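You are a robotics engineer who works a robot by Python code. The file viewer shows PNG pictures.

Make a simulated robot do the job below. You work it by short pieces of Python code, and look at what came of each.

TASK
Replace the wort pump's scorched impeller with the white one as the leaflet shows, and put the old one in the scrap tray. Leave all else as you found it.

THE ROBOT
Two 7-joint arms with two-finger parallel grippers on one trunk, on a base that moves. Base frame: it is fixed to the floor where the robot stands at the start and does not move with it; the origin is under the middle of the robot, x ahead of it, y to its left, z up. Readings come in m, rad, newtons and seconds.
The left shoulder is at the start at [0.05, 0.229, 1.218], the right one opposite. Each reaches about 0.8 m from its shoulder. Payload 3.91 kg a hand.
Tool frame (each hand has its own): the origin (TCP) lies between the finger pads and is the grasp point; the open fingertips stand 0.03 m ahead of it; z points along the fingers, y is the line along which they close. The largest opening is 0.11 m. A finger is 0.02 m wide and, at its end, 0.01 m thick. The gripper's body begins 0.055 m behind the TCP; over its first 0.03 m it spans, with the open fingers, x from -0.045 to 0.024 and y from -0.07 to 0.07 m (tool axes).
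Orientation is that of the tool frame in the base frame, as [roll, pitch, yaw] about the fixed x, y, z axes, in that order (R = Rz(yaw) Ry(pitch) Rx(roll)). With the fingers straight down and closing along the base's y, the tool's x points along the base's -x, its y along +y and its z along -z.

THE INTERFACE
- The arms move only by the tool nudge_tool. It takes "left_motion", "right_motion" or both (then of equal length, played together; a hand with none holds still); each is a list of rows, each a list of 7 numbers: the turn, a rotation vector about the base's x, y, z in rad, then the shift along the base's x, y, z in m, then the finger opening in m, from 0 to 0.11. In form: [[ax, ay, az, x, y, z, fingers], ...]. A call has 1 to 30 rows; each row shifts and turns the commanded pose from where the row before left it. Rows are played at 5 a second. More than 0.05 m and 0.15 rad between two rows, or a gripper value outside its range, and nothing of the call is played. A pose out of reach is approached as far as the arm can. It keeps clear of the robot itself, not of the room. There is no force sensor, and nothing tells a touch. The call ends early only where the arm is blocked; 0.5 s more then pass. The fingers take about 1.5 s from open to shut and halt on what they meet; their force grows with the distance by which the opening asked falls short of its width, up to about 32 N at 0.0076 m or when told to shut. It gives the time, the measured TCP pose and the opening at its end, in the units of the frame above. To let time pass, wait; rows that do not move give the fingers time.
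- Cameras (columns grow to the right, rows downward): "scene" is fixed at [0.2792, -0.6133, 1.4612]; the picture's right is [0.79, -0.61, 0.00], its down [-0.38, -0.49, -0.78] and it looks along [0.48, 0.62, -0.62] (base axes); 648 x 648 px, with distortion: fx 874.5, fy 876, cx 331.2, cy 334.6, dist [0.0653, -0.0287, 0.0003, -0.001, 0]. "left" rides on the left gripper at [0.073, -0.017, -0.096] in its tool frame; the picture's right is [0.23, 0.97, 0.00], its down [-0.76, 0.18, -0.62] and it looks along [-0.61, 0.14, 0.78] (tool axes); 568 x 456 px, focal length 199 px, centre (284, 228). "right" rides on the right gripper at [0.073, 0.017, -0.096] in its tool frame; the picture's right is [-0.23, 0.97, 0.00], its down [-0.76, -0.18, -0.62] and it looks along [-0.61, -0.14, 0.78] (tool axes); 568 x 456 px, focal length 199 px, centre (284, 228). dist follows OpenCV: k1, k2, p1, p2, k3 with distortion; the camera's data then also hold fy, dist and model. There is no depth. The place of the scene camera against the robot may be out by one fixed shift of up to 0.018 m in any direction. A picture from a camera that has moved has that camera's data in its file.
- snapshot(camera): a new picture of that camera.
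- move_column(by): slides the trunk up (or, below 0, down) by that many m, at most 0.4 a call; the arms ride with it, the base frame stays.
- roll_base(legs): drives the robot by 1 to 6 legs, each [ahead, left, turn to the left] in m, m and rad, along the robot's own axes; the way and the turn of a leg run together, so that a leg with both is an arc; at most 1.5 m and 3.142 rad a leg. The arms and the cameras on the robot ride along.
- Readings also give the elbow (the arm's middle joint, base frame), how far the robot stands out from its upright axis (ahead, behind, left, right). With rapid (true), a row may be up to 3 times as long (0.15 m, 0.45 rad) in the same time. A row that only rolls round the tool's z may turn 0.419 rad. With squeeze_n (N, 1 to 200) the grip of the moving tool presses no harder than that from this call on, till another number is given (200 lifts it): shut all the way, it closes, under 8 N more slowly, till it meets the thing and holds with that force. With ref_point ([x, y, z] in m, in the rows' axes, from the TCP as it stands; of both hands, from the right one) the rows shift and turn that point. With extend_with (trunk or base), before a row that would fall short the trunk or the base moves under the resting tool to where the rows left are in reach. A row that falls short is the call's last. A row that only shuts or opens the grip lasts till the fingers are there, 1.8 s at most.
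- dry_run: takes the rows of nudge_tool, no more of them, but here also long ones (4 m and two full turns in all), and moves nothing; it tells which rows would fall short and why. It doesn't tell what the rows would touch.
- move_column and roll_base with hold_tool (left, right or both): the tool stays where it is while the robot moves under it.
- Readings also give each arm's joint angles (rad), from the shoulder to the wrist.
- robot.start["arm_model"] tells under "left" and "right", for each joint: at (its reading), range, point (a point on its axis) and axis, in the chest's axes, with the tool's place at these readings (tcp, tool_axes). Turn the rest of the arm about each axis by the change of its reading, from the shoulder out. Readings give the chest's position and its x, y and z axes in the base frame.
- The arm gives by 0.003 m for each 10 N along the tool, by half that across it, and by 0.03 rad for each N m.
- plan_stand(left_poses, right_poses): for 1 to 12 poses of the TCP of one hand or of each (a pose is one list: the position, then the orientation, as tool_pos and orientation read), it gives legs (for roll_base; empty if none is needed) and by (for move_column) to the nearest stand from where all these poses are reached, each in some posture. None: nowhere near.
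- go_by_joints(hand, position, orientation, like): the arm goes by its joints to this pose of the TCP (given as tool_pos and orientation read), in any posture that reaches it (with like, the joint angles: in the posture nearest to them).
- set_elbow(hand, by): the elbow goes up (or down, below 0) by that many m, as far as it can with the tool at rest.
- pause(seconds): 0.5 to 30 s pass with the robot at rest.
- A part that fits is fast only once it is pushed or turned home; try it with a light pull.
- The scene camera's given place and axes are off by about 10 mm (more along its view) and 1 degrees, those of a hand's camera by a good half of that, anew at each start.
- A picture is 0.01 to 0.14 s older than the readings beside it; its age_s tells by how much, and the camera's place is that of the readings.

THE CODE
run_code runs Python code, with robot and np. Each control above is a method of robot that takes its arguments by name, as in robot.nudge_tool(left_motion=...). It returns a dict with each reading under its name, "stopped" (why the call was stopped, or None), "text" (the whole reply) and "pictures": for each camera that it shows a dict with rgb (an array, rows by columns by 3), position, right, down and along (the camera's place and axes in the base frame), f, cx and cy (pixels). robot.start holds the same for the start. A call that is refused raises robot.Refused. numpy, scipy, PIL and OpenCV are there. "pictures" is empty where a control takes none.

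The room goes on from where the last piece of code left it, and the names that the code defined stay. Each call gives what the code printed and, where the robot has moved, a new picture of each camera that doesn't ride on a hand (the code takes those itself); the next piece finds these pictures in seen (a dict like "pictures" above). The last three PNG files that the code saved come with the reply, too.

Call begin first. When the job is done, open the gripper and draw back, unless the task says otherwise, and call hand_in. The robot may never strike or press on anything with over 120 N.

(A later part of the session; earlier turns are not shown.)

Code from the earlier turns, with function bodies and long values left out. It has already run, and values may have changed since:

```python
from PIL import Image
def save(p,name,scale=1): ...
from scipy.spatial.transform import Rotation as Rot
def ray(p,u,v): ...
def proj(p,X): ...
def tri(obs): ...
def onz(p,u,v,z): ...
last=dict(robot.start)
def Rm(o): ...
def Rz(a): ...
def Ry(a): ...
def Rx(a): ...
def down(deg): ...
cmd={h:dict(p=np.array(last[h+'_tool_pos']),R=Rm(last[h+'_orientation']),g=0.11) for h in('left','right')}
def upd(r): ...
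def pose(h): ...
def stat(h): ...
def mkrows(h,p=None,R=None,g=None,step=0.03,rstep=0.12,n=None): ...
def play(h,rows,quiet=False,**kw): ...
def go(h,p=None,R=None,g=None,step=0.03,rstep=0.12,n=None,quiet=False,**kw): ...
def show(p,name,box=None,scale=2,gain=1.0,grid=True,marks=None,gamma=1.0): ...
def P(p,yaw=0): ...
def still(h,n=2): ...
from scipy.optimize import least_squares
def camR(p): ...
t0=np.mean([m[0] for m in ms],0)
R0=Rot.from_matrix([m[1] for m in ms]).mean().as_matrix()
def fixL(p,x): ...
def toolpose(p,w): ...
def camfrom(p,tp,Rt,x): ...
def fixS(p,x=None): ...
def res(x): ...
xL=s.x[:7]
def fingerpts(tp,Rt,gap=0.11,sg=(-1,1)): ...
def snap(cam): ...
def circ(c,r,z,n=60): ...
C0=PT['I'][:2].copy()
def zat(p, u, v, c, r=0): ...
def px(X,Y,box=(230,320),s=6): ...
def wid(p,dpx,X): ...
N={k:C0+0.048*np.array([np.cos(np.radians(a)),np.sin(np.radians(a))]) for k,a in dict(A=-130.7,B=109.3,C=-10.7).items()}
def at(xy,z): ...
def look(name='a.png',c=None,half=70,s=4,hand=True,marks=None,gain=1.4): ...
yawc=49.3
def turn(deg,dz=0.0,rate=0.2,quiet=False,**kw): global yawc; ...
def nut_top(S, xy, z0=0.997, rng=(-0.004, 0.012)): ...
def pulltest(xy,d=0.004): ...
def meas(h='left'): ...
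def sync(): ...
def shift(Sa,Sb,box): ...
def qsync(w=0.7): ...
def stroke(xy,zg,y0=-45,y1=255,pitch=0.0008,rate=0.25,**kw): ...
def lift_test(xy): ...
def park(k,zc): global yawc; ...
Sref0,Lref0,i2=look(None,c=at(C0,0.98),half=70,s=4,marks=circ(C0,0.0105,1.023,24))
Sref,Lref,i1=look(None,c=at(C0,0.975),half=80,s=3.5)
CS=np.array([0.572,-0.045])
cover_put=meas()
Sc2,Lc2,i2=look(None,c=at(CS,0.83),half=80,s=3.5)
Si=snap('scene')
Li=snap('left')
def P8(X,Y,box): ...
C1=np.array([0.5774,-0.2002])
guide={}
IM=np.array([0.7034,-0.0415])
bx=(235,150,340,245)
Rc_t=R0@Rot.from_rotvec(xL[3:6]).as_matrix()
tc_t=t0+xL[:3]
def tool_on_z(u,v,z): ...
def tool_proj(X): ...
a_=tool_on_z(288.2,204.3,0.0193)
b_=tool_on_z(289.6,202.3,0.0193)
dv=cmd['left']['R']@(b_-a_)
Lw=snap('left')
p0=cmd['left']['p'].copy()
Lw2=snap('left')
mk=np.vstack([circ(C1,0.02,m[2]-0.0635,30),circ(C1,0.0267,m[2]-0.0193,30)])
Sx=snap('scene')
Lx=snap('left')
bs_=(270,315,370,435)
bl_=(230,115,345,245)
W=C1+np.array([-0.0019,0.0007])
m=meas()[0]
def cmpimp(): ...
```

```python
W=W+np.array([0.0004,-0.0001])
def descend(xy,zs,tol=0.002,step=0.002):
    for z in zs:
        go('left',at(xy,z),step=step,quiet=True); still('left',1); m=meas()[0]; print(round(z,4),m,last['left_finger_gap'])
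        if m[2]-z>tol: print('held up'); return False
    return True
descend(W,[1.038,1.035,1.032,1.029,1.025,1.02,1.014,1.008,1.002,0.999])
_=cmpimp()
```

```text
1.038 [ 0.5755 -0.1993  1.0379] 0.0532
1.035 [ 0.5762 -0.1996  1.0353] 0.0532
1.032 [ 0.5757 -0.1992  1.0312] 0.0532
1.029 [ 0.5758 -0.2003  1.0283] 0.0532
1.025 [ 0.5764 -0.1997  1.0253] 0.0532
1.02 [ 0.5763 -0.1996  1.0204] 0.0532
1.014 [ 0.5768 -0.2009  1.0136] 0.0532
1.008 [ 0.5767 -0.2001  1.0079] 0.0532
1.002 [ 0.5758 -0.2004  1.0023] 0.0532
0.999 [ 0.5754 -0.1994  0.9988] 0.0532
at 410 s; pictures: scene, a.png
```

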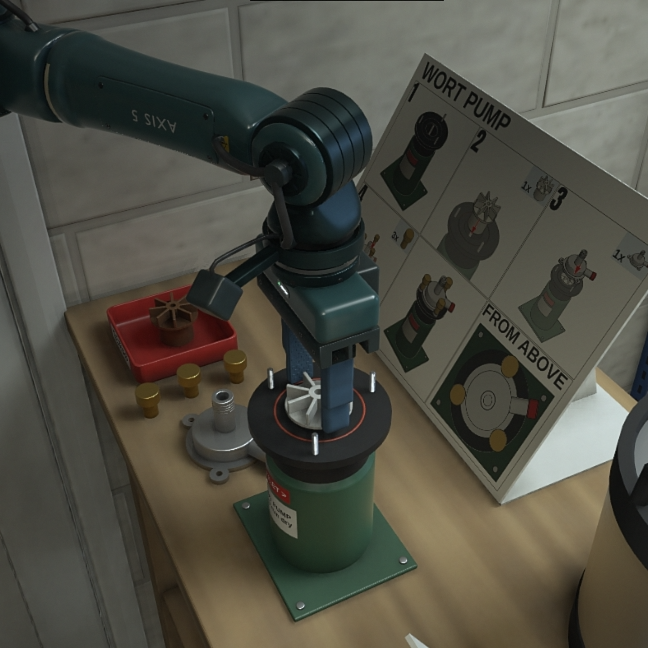

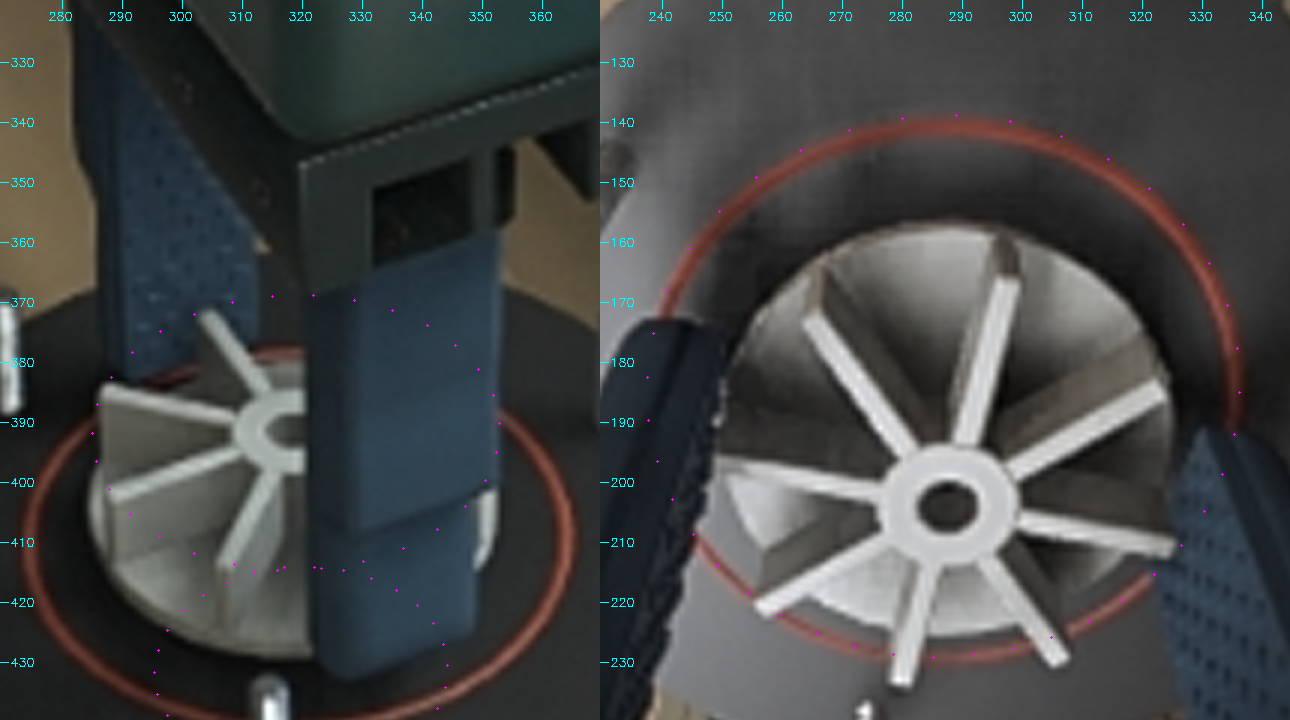

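```python
descend(W,[0.997,0.995,0.9935,0.992],tol=0.003,step=0.001)
go('left',g=0.064,quiet=True); still('left',1); qsync()
go('left',at(C1,1.035),step=0.008,quiet=True)
turn(49.3-yawc,rate=0.2,quiet=True); still('left',1); qsync()
Sx=snap('scene'); Lx=snap('left')
b_=(275,360,365,445)
Image.fromarray(np.hstack([show(Si,None,box=b_,scale=7,gain=1.6),show(Sx,None,box=b_,scale=7,gain=1.0)])).save('a.png')
b_=(240,120,335,215)
Image.fromarray(np.hstack([show(Li,None,box=b_,scale=6,gain=1.2),show(Lx,None,box=b_,scale=6,gain=1.0)])).save('b.png')
```

```text
0.997 [ 0.5752 -0.1995  0.9977] 0.0532
0.995 [ 0.5754 -0.1996  0.997 ] 0.0532
0.9935 [ 0.5753 -0.1997  0.997 ] 0.0532
held up
at 417 s; pictures: scene, a.png, b.png
```

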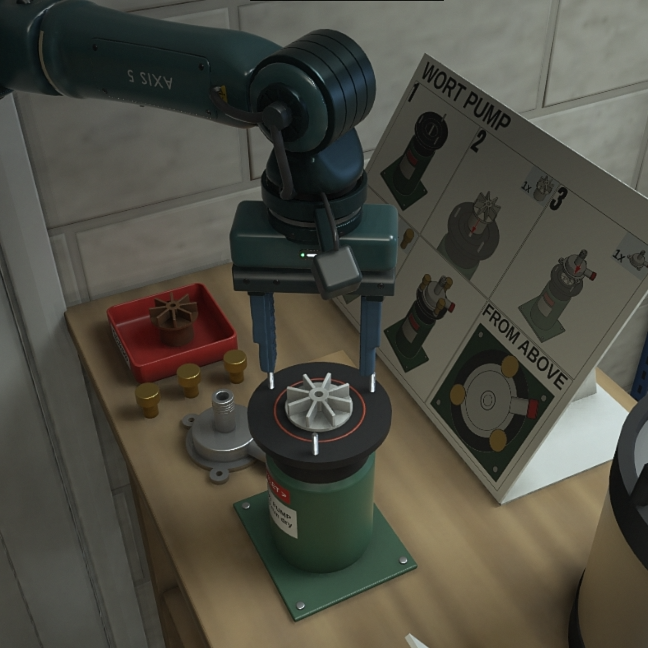

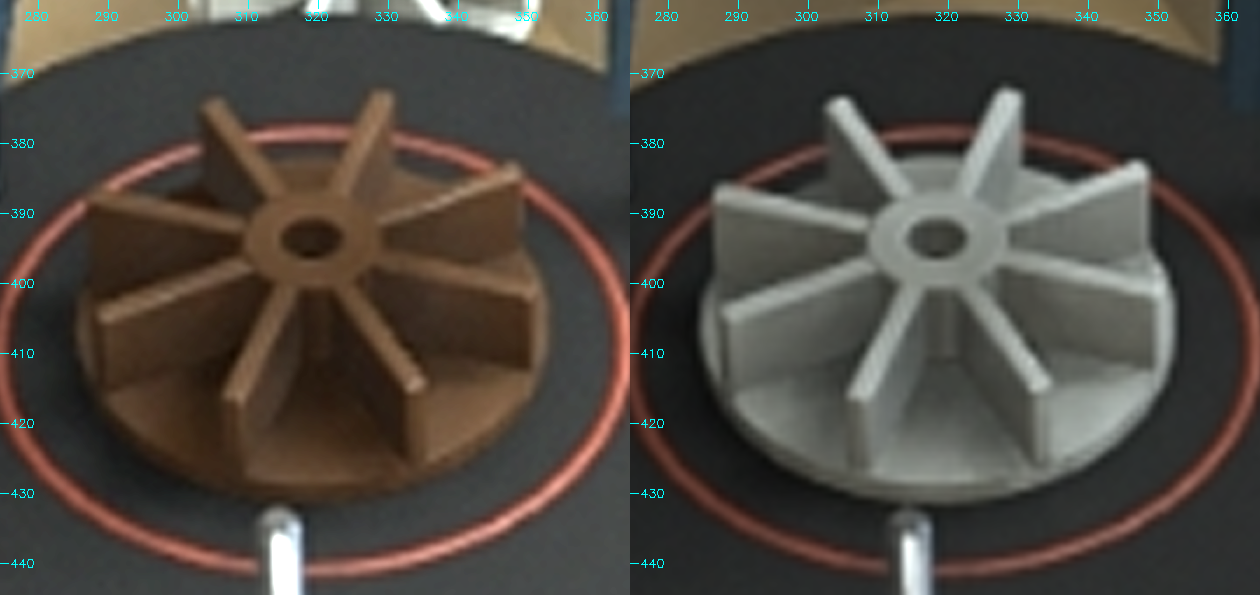

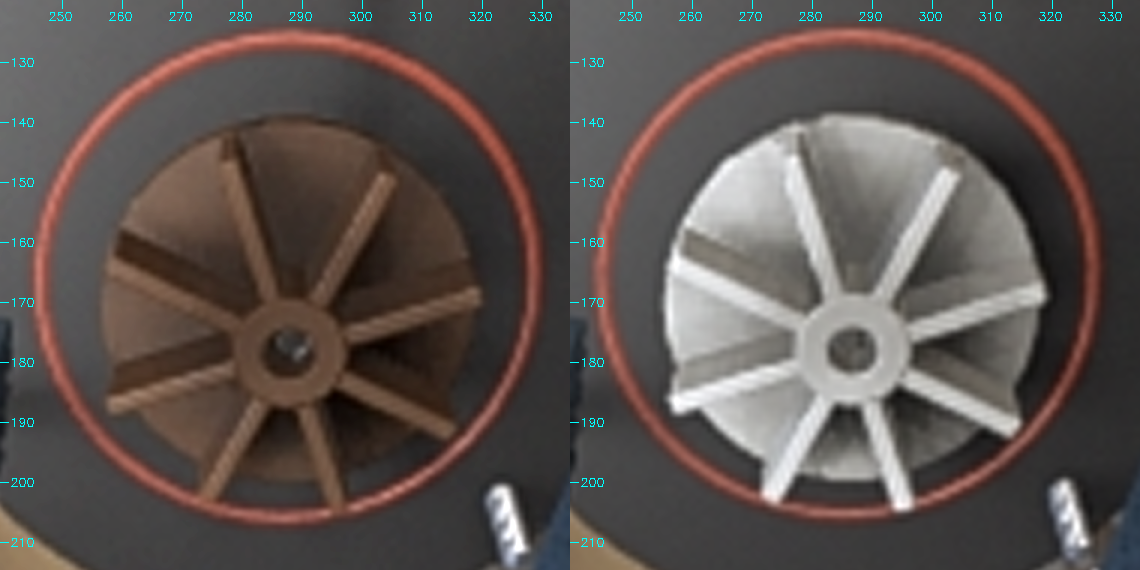

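```python
go('left',at(C1,1.07),g=0.04,quiet=True)
go('left',at(CS,1.05),quiet=True)
go('left',at(CS,0.91),quiet=True); still('left',1); qsync()
CP=cover_put[0][:2]; print(cover_put[0])
go('left',at(CP,0.88),down(yawc),step=0.01,quiet=True); still('left',1); qsync(0.5)
go('left',at(CP,0.8618),down(yawc),step=0.006); still('left',1); print(meas()[0])
Sx=snap('scene'); Lx=snap('left')
print('hand shift',shift(Lc2,Lx,(190,90,325,165)),shift(Lc2,Lx,(270,195,308,238)))
print('scene shift fingers',shift(Sc2,Sx,(170,330,262,385)),'cover',shift(Sc2,Sx,(185,435,245,485)))
b_=(190,85,350,245)
Image.fromarray(np.hstack([show(Lc2,None,box=b_,scale=4),show(Lx,None,box=b_,scale=4)])).save('a.png')
```

```text
[ 0.5719 -0.0451  0.8611]
left t 423.5 pos [ 0.5729 -0.0459  0.8613] err mm [ 1.  -0.8 -0.5] rot err deg [ 0.43 -0.02  0.01] gap 0.04 stop None 
   q [1.155, 1.159, -1.609, 1.798, -1.845, 1.21, -1.47] elbow [0.3624, 0.1426, 1.164]
[ 0.5714 -0.046   0.8616]
hand shift [-1.04 -1.    1.  ] [-1.04 -0.88  0.94]
scene shift fingers [-0.4   0.11  0.99] cover [-0.01 -0.    1.  ]
at 424 s; pictures: scene, a.png
```

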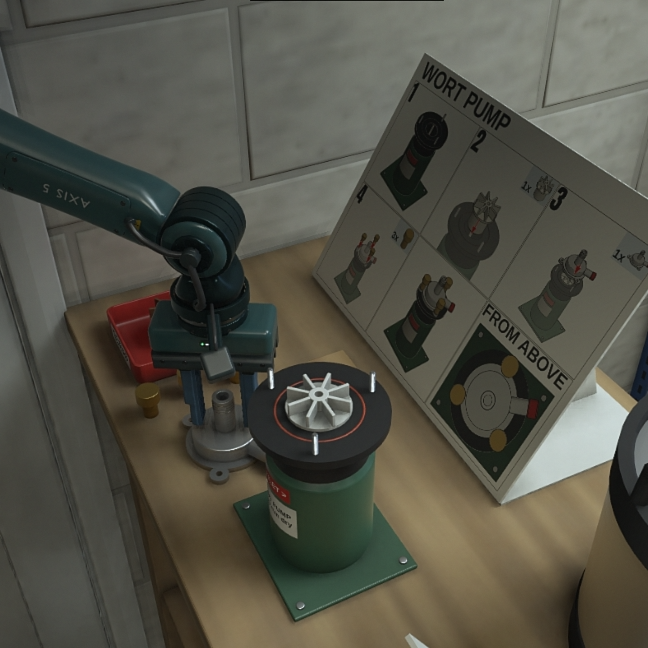

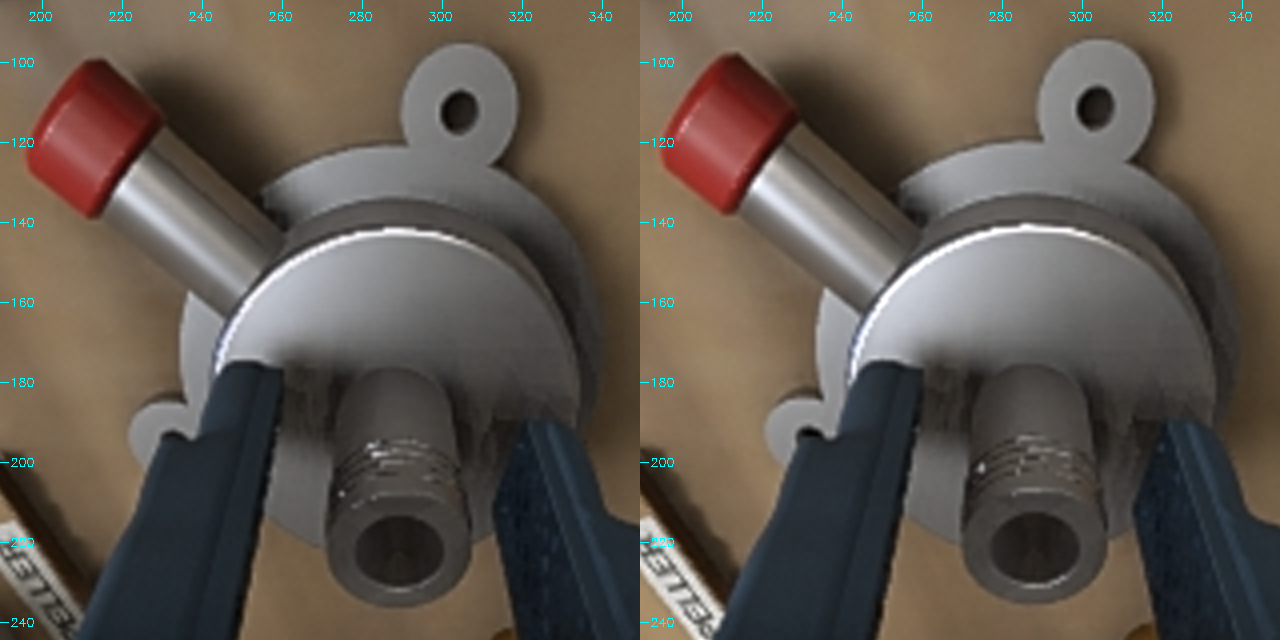

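```python
go('left',g=0.0,quiet=True,squeeze_n=200); still('left',2)
go('left',at(CP,0.89),step=0.007,quiet=True)
go('left',at(CP,1.09),step=0.025,quiet=True)
Lx=snap('left'); print('in hand vs ref',shift(Lref,Lx,(245,135,330,175)),shift(Lref,Lx,(272,195,306,238)),last['left_finger_gap'])
go('left',at(C1,1.09),step=0.02); still('left',1); qsync()
go('left',at(C1,1.06),down(yawc),step=0.01,quiet=True); still('left',1); qsync(0.5)
go('left',at(C1,1.047),down(yawc),step=0.005); still('left',1)
def cmpcover():
    m=meas()[0]; print(m); ze=m[2]-1.0209+0.965
    mk=np.vstack([circ(N[k],r,ze,n) for k in 'ABC' for r,n in((0.0032,10),(0.0094,24))])
    Sx=snap('scene'); Lx=snap('left')
    show(Sx,'a.png',box=(245,330,395,460),scale=8,gain=1.4,marks=proj(Sx,mk))
    show(Lx,'b.png',box=(205,85,355,225),scale=7,marks=proj(Lx,np.vstack([mk,circ(C1,0.0578,0.959,60)])))
    return Sx,Lx
Sx,Lx=cmpcover()
```

```text
in hand vs ref [-0.33 -1.07  0.97] [ 1.34 -1.36  0.72] 0.0202
left t 430.6 pos [ 0.5765 -0.1992  1.0884] err mm [-0.9  1.  -1.6] rot err deg [ 0.16 -0.34  0.01] gap 0.0202 stop None 
   q [1.616, 0.822, -1.414, 1.901, -1.485, 1.74, -1.075] elbow [0.4522, 0.0697, 1.2222]
left t 433.0 pos [ 0.5772 -0.201   1.047 ] err mm [-0.2 -0.8  0. ] rot err deg [0.04 0.39 0.01] gap 0.0202 stop None 
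   q [1.539, 0.827, -1.45, 1.911, -1.553, 1.672, -1.08] elbow [0.4532, 0.0685, 1.2056]
[ 0.5773 -0.201   1.048 ]
at 433 s; pictures: scene, a.png, b.png
```

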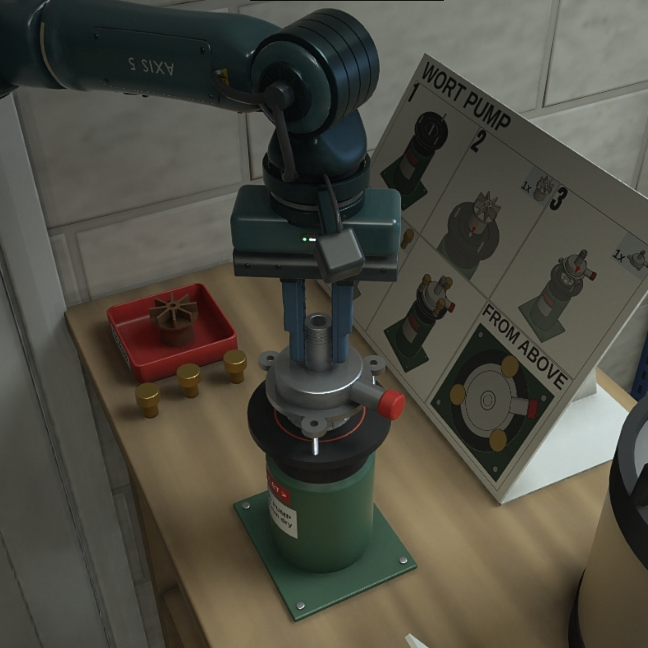

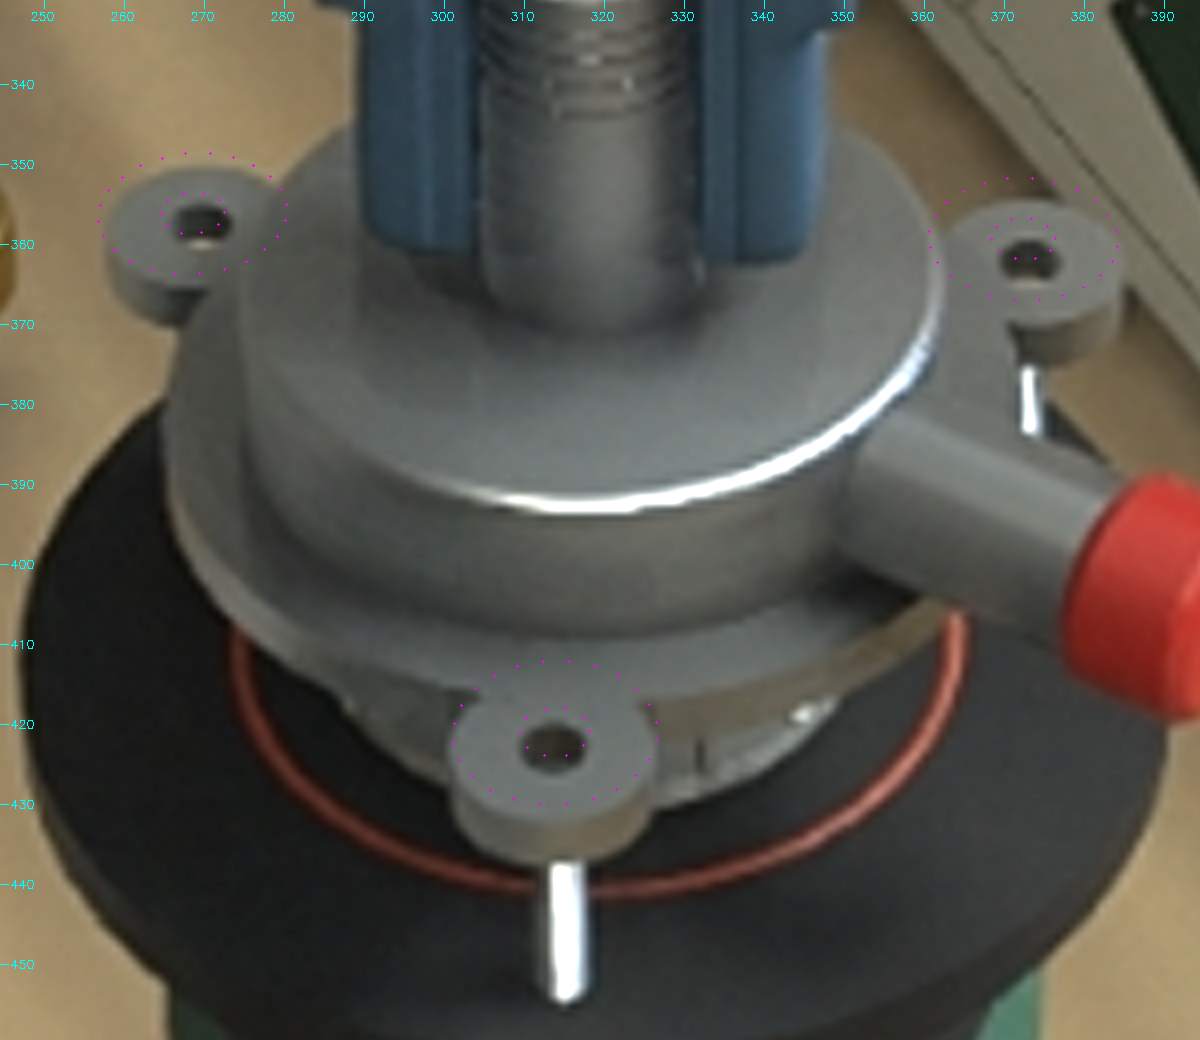

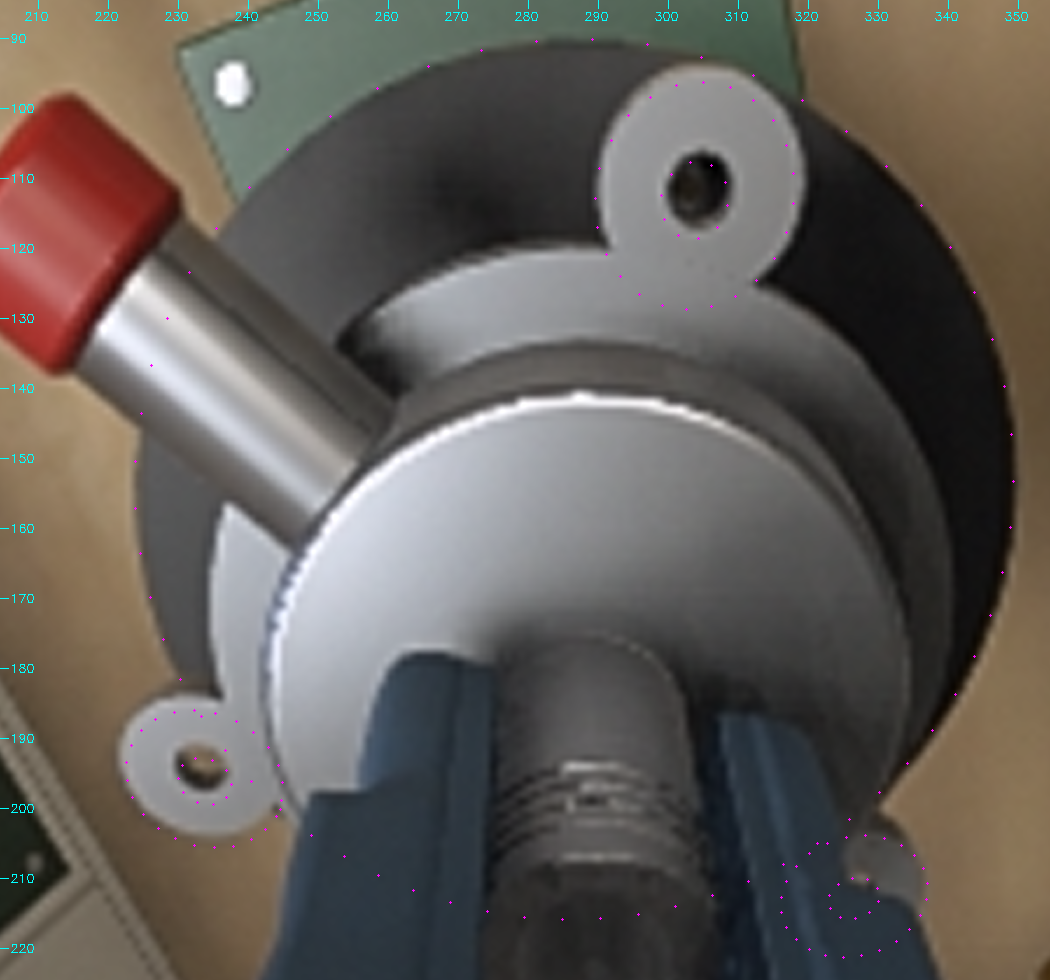

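```python
def PX(X,Y,box,s): return (box[0]+(X+.5)/s-.5, box[1]+(Y+.5)/s-.5)
hs=dict(A=PX(553,748,(245,330),8),B=PX(202,227,(245,330),8),C=PX(1029,262,(245,330),8))
hl=dict(A=PX(700,189,(205,85),7),C=PX(202,766,(205,85),7))
def holes(x):
    return {k:np.r_[C0+x[:2]+Rz(x[3])[:2,:2]@(N[k]-C0),x[2]] for k in 'ABC'}
def rr(x):
    H=holes(x); return np.r_[np.concatenate([proj(Sx,H[k])[0]-hs[k] for k in hs]),np.concatenate([proj(Lx,H[k])[0]-hl[k] for k in hl])]
s=least_squares(rr,[0,0,0.992,0]); print(s.x*[1000,1000,1,57.3],s.fun)
# studs as seen in the scene picture
for k,(X,Y) in dict(A=(486,1030),B=(135,500),C=(942,526)).items():
    print(k,(onz(Si,*PX(X,Y,(255,325),8),0.959)[:2]-N[k])*1000)
```

```text
[-0.2057 -0.8302  0.9905 -0.8277] [-0.2469  0.2234 -0.2159 -0.0965  0.0569 -0.2956 -0.2911  0.0856 -0.0669
 -0.31  ]
A [-0.2087 -0.9509]
B [ 0.3277 -0.5501]
C [ 0.3385 -0.5395]
at 433 s; pictures: none, as the robot has not moved
```

```python
turn(0.7,quiet=True)
W=C1+np.array([0.0003,0.0005])
ok=descend(W,[1.045,1.0425,1.040,1.037,1.034],tol=0.002,step=0.0015)
Sx,Lx=cmpcover()
```

```text
1.045 [ 0.5789 -0.1994  1.0459] 0.0202
1.0425 [ 0.5777 -0.2     1.0431] 0.0202
1.04 [ 0.5782 -0.201   1.0406] 0.0202
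1.037 [ 0.578  -0.1994  1.0384] 0.0202
1.034 [ 0.5779 -0.1996  1.0352] 0.0202
[ 0.5779 -0.1996  1.0352]
at 438 s; pictures: scene, a.png, b.png
```

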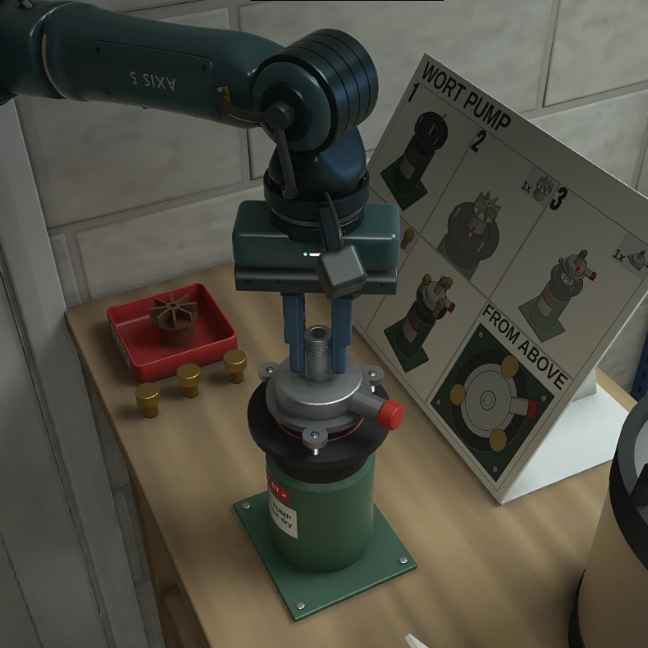

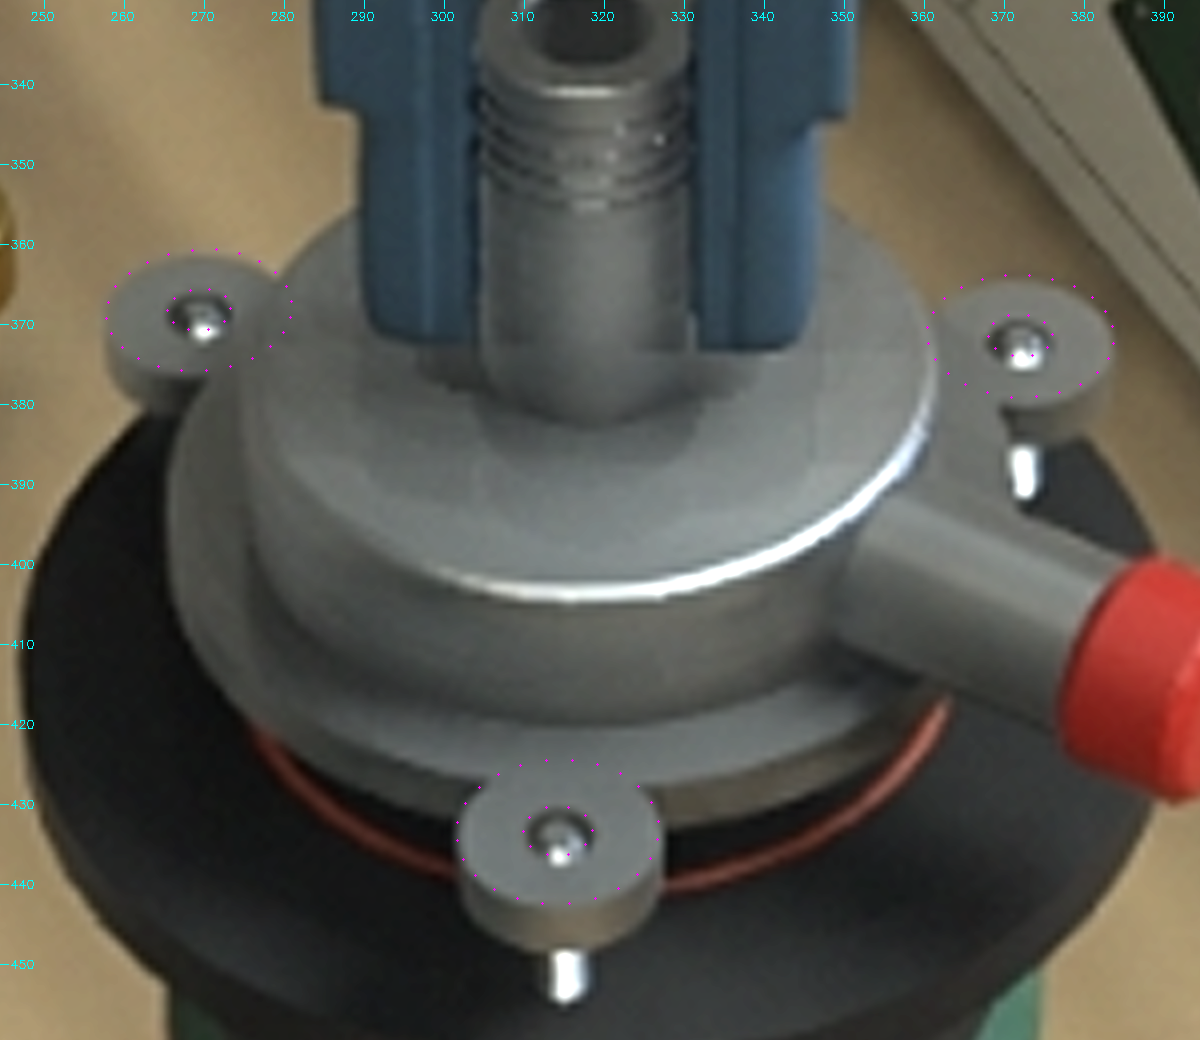

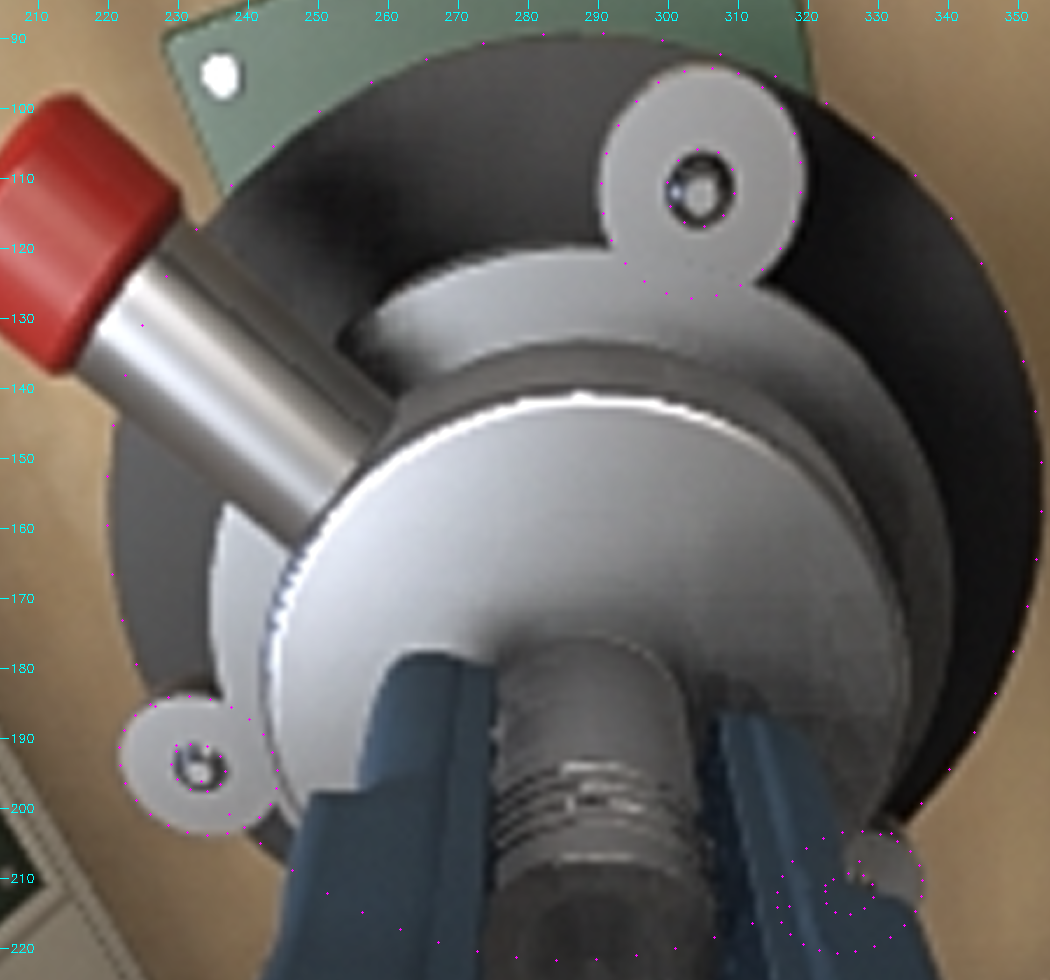

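```python
ok=descend(W,[1.030,1.026,1.023,1.021,1.019,1.0175],tol=0.0035,step=0.002)
go('left',g=0.038,quiet=True); still('left',1); qsync()
go('left',at(C1,1.022),quiet=True); still('left',1)
Sx=snap('scene')
print('cover shift vs before',shift(Sref0,Sx,(280,405,405,462)),shift(Sref0,Sx,(303,336,333,395)))
b_=(245,330,410,470)
Image.fromarray(np.hstack([show(Sref0,None,box=b_,scale=4,gain=1.4),show(Sx,None,box=b_,scale=4,gain=1.4)])).save('a.png')
go('left',at(C1,1.09),step=0.015,quiet=True)
```

```text
1.03 [ 0.5783 -0.1995  1.0312] 0.0202
1.026 [ 0.5786 -0.1994  1.0266] 0.0202
1.023 [ 0.5786 -0.2002  1.0242] 0.0202
1.021 [ 0.5782 -0.1995  1.0221] 0.0202
1.019 [ 0.5782 -0.2003  1.0219] 0.0202
1.0175 [ 0.5787 -0.1998  1.0213] 0.0202
held up
cover shift vs before [0.07 0.33 1.  ] [0.33 0.14 0.82]
at 447 s; pictures: scene, a.png
```

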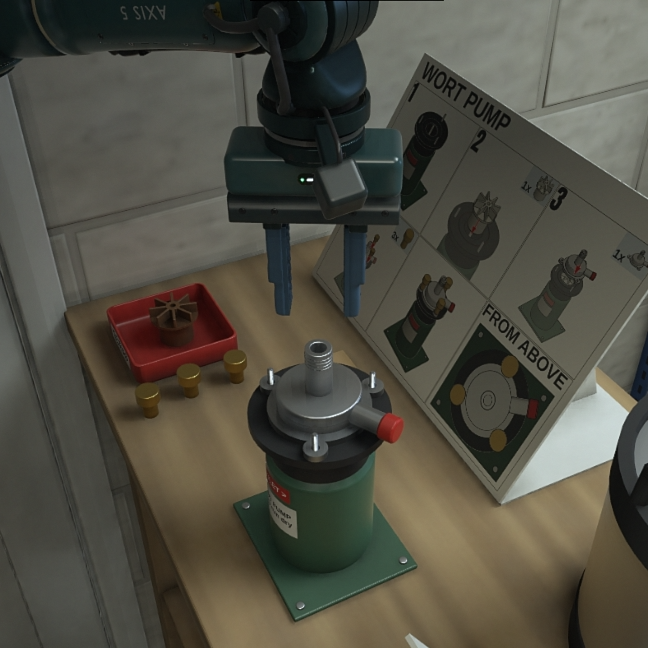

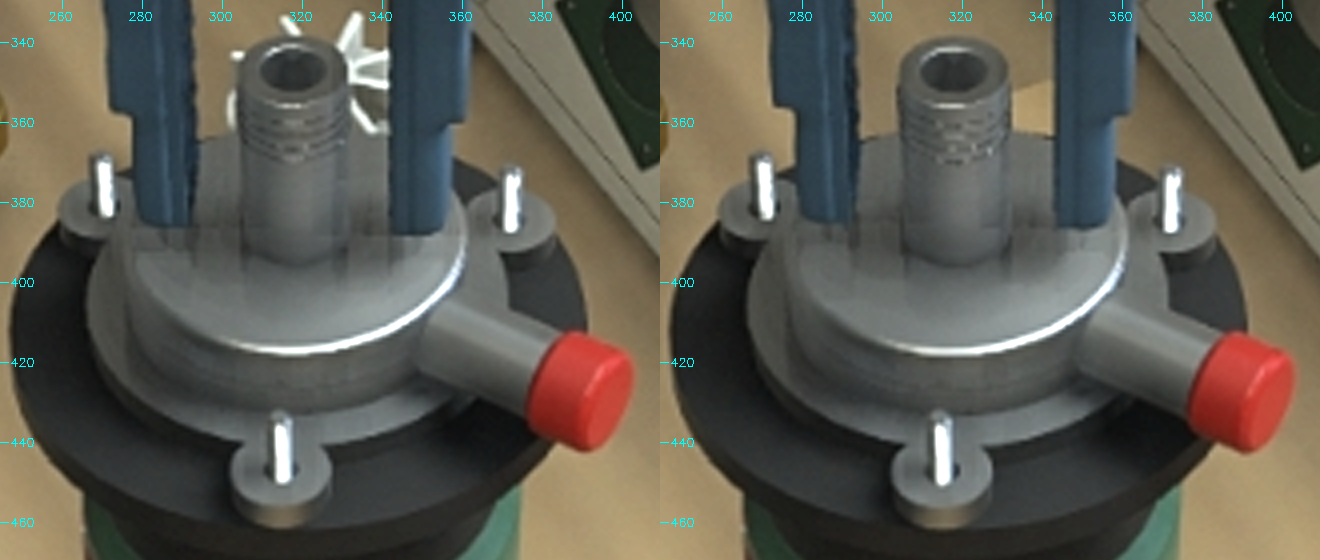

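```python
def fit_head(Lx,ztool,c0=(0,0)):
    # fit the nut top's far (lower in picture) outline in the hand picture; returns tool-frame x,y
    im=Lx['rgb'].astype(float); ch=(im[...,0]-im[...,2])/(im.sum(2)+15)
    return ch
def fetch(k,xy):
    global yawc
    go('left',at(cmd['left']['p'][:2],1.08),g=0.038,quiet=True)
    turn(49.3-yawc,rate=0.4,quiet=True)
    go('left',at(xy,1.06),quiet=True)
    go('left',at(xy,0.89),quiet=True); still('left',1); qsync()
    go('left',at(xy,0.868),down(yawc),step=0.01,quiet=True); still('left',1); qsync(0.5)
    go('left',at(xy,0.851),down(yawc),step=0.006); still('left',1); print(meas()[0])
    Sx=snap('scene'); Lx=snap('left')
    u,v=proj(Sx,at(xy,0.825))[0].astype(int)
    mk=tool_proj(circ([-0.0012,0],0.0122,0.018,24))
    Image.fromarray(np.hstack([show(Sx,None,box=(u-40,v-40,u+40,v+40),scale=7,gain=1.5,marks=proj(Sx,circ(xy,0.0122,0.833,24))),show(Lx,None,box=(248,160,328,240),scale=7,gain=1.3,marks=mk)])).save('a.png')
    return Sx,Lx
print(tool_on_z(288.5,202.5,0.0195))
_=fetch('A',np.array([0.5306,0.0395]))
```

```text
[-0.0002  0.0001  0.0195]
left t 454.8 pos [0.5296 0.0383 0.851 ] err mm [-1.  -1.2  0. ] rot err deg [0.35 0.05 0.24] gap 0.0379 stop None 
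   q [1.066, 1.398, -1.59, 1.838, -1.813, 1.101, -1.66] elbow [0.306, 0.1735, 1.1821]
[0.5302 0.0386 0.851 ]
at 455 s; pictures: scene, a.png
```

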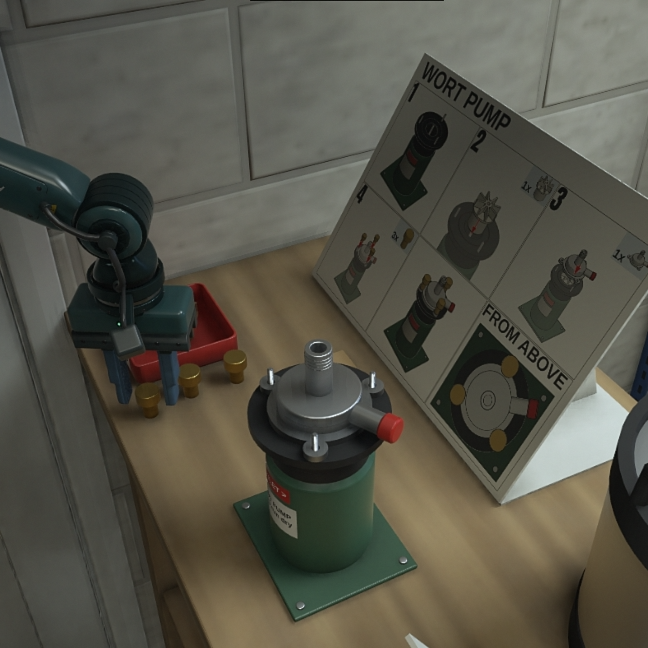

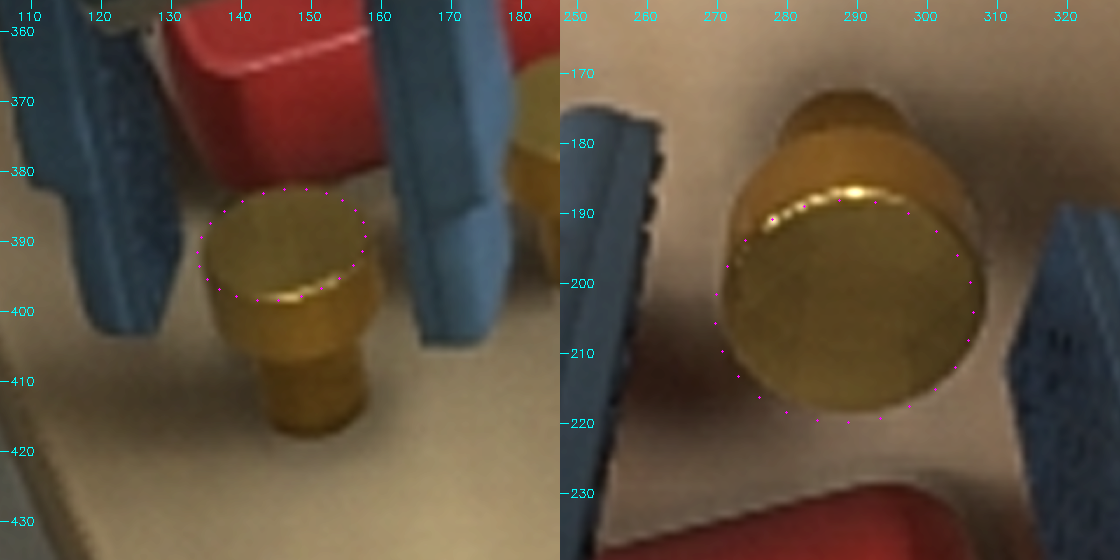

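```python
go('left',cmd['left']['p']+cmd['left']['R']@np.array([0,0.0008,0]),quiet=True)
def carry(k):
    global yawc
    go('left',g=0.0,quiet=True); still('left',2); print('gap',last['left_finger_gap'])
    xy=cmd['left']['p'][:2].copy()
    go('left',at(xy,0.88),step=0.008,quiet=True)
    go('left',at(xy,1.09),quiet=True)
    go('left',at(N[k],1.09),quiet=True)
    turn(232-yawc,rate=0.3,quiet=True); still('left',1); qsync()
    go('left',at(N[k],1.05),down(yawc),step=0.012,quiet=True); still('left',1); qsync(0.5)
    go('left',at(N[k],1.037),down(yawc),step=0.005); still('left',1)
def cmpnut(k,off=0.0502):
    m=meas()[0]; print(m); zb=m[2]-off
    mk=np.vstack([circ(N[k],0.0075,zb,20),circ(N[k],0.0122,zb+0.032,24),circ(N[k],0.0094,0.965,24)])
    Sx=snap('scene'); Lx=snap('left')
    u,v=proj(Sx,at(N[k],0.99))[0].astype(int)
    Image.fromarray(np.hstack([show(Sx,None,box=(u-35,v-45,u+35,v+45),scale=9,gain=1.5,marks=proj(Sx,mk)),show(Lx,None,box=(253,140,323,230),scale=9,gain=1.0,marks=proj(Lx,mk))])).save('a.png')
    return Sx,Lx
carry('A'); Sx,Lx=cmpnut('A')
```

```text
gap 0.0237
left t 468.0 pos [ 0.5469 -0.2346  1.0362] err mm [ 1.1  2.  -0.8] rot err deg [ 0.12 -0.21  0.08] gap 0.0237 stop None 
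   q [1.611, 0.763, -1.573, 2.005, -1.536, 1.583, 2.272] elbow [0.4621, 0.0519, 1.2211]
[ 0.5461 -0.2355  1.036 ]
at 468 s; pictures: scene, a.png
```

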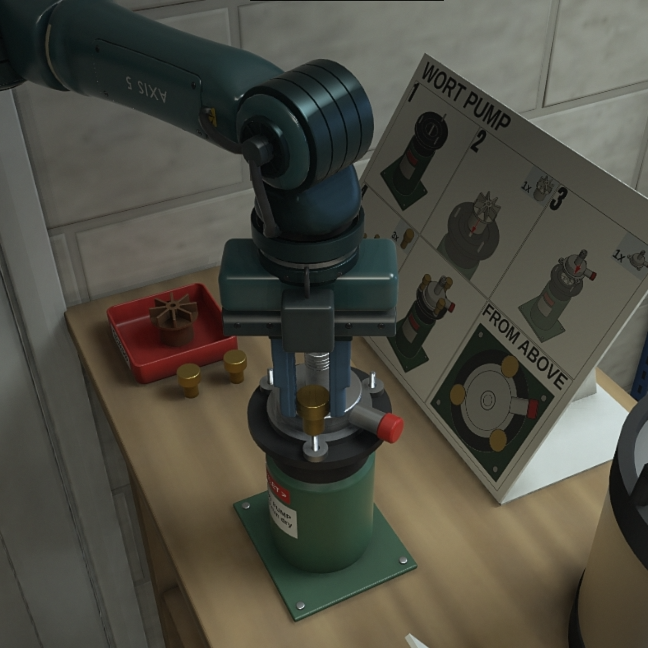

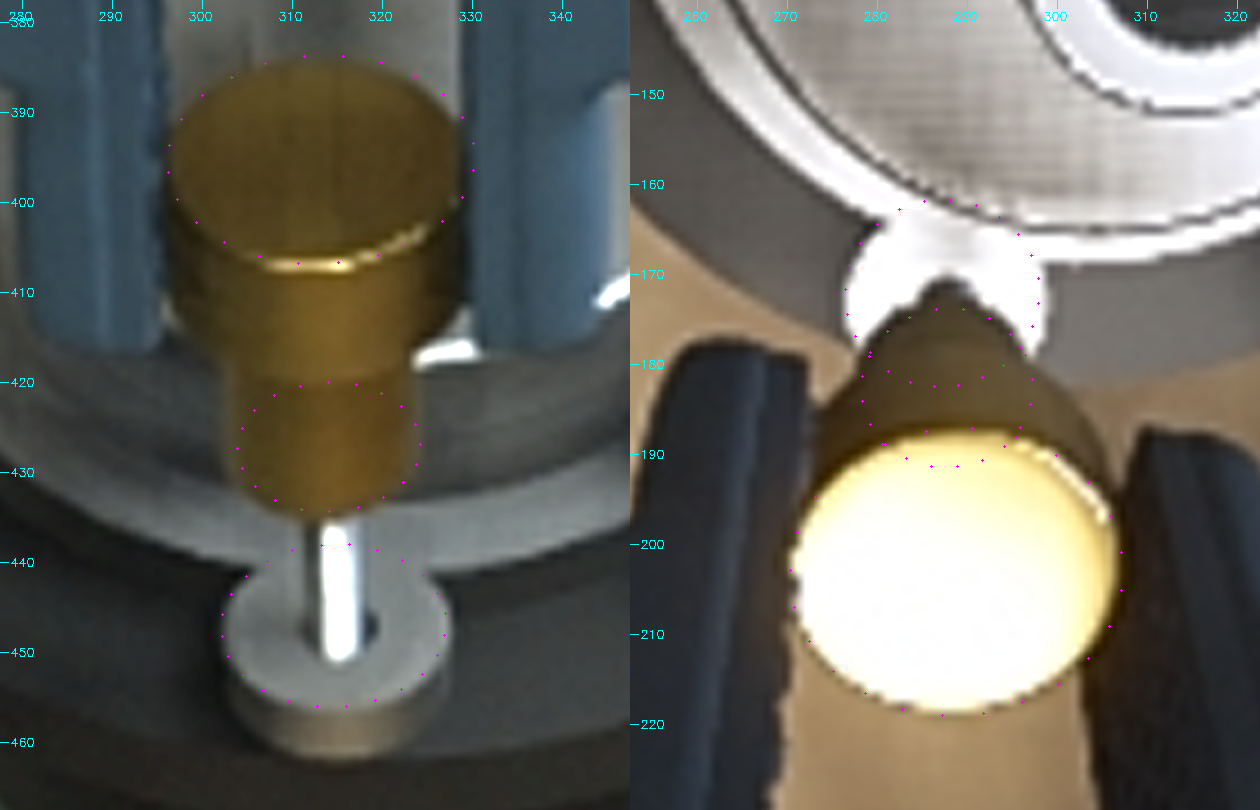

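```python
W=N['A']+np.array([0.0004,-0.0005])
ok=descend(W,[1.033,1.030,1.027,1.024,1.021,1.019,1.0175],tol=0.002,step=0.0015)
Sx,Lx=cmpnut('A'); print(nut_top(Sx,N['A']))
```

```text
1.033 [ 0.546  -0.2371  1.0322] 0.0237
1.03 [ 0.5468 -0.2372  1.0301] 0.0237
1.027 [ 0.5462 -0.2371  1.0269] 0.0237
1.024 [ 0.5465 -0.2376  1.0233] 0.0237
1.021 [ 0.5461 -0.2371  1.0196] 0.0239
1.019 [ 0.546  -0.2371  1.0196] 0.0239
1.0175 [ 0.546  -0.2371  1.0196] 0.0239
held up
[ 0.546  -0.2371  1.0196]
1.0005
at 475 s; pictures: scene, a.png
```

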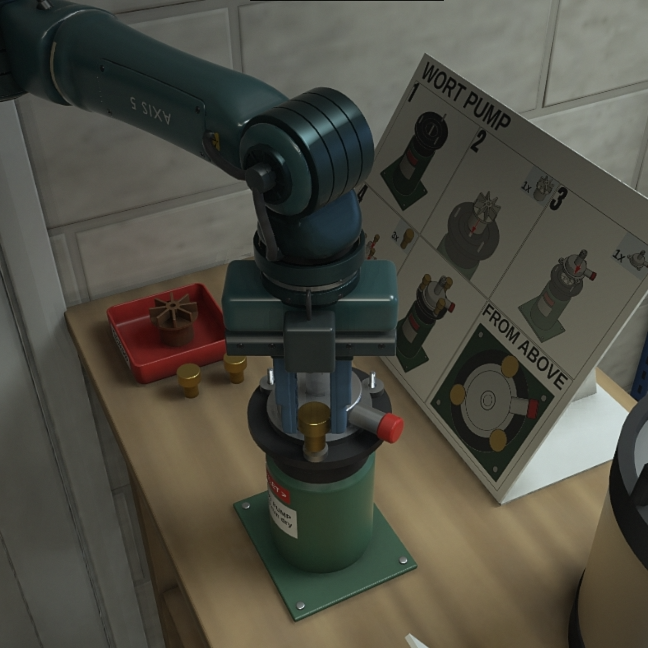

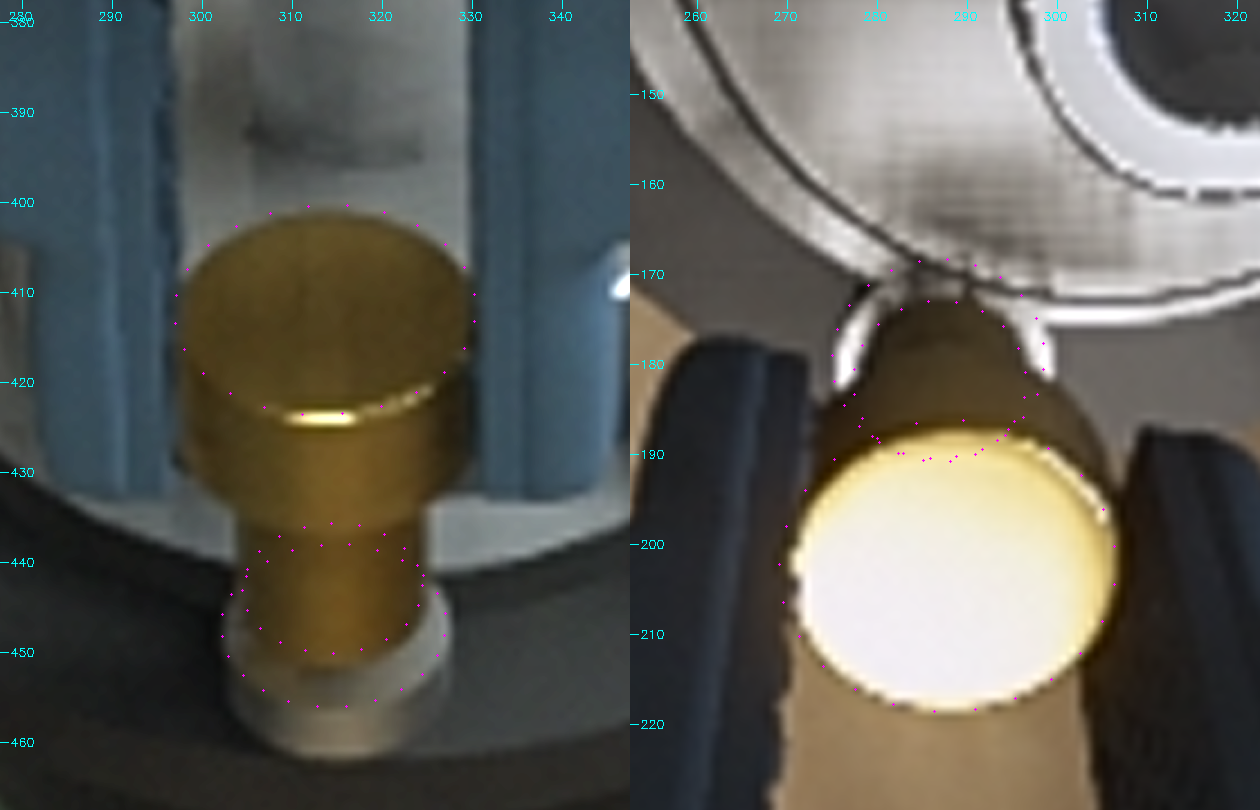

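```python
turn(49.3-yawc,dz=-0.0004,rate=0.2); still('left',1); print(nut_top(snap('scene'),N['A']))
turn(-45-yawc,dz=-0.0002,rate=0.2); still('left',1)
def yawerr():
    p,R=meas(); return np.degrees(Rot.from_matrix(R@cmd['left']['R'].T).as_rotvec()[2])
def regrip(xy,zg,y0):
    go('left',g=0.034,quiet=True); still('left',1)
    qsync(); go('left',at(xy,zg),down(yawc),quiet=True)
    turn(y0-yawc,rate=0.4,quiet=True); still('left',1)
    top=nut_top(snap('scene'),xy)
    qsync(0.5); go('left',at(xy,zg),down(yawc),quiet=True)
    return top
print('top after first stroke',regrip(N['A'],1.019,250))
Sx,Lx=cmpnut('A',0.0512)
```

```text
left t 478.8 pos [ 0.5461 -0.2363  1.0191] err mm [-0.1  0.8  2. ] rot err deg [ 0.03 -0.14  0.12] gap 0.0239 stop None 
   q [1.56, 0.761, -1.587, 2.002, -1.588, 1.553, -0.918] elbow [0.463, 0.0542, 1.2122]
1.00015
left t 481.2 pos [ 0.546  -0.2363  1.0198] err mm [-0.2  0.8  2.9] rot err deg [-0.15 -0.02  0.28] gap 0.0239 stop None 
   q [1.55, 0.761, -1.583, 2.0, -1.595, 1.552, -2.564] elbow [0.463, 0.0542, 1.2122]
top after first stroke 0.9998
[ 0.5457 -0.2362  1.0192]
at 487 s; pictures: scene, a.png
```

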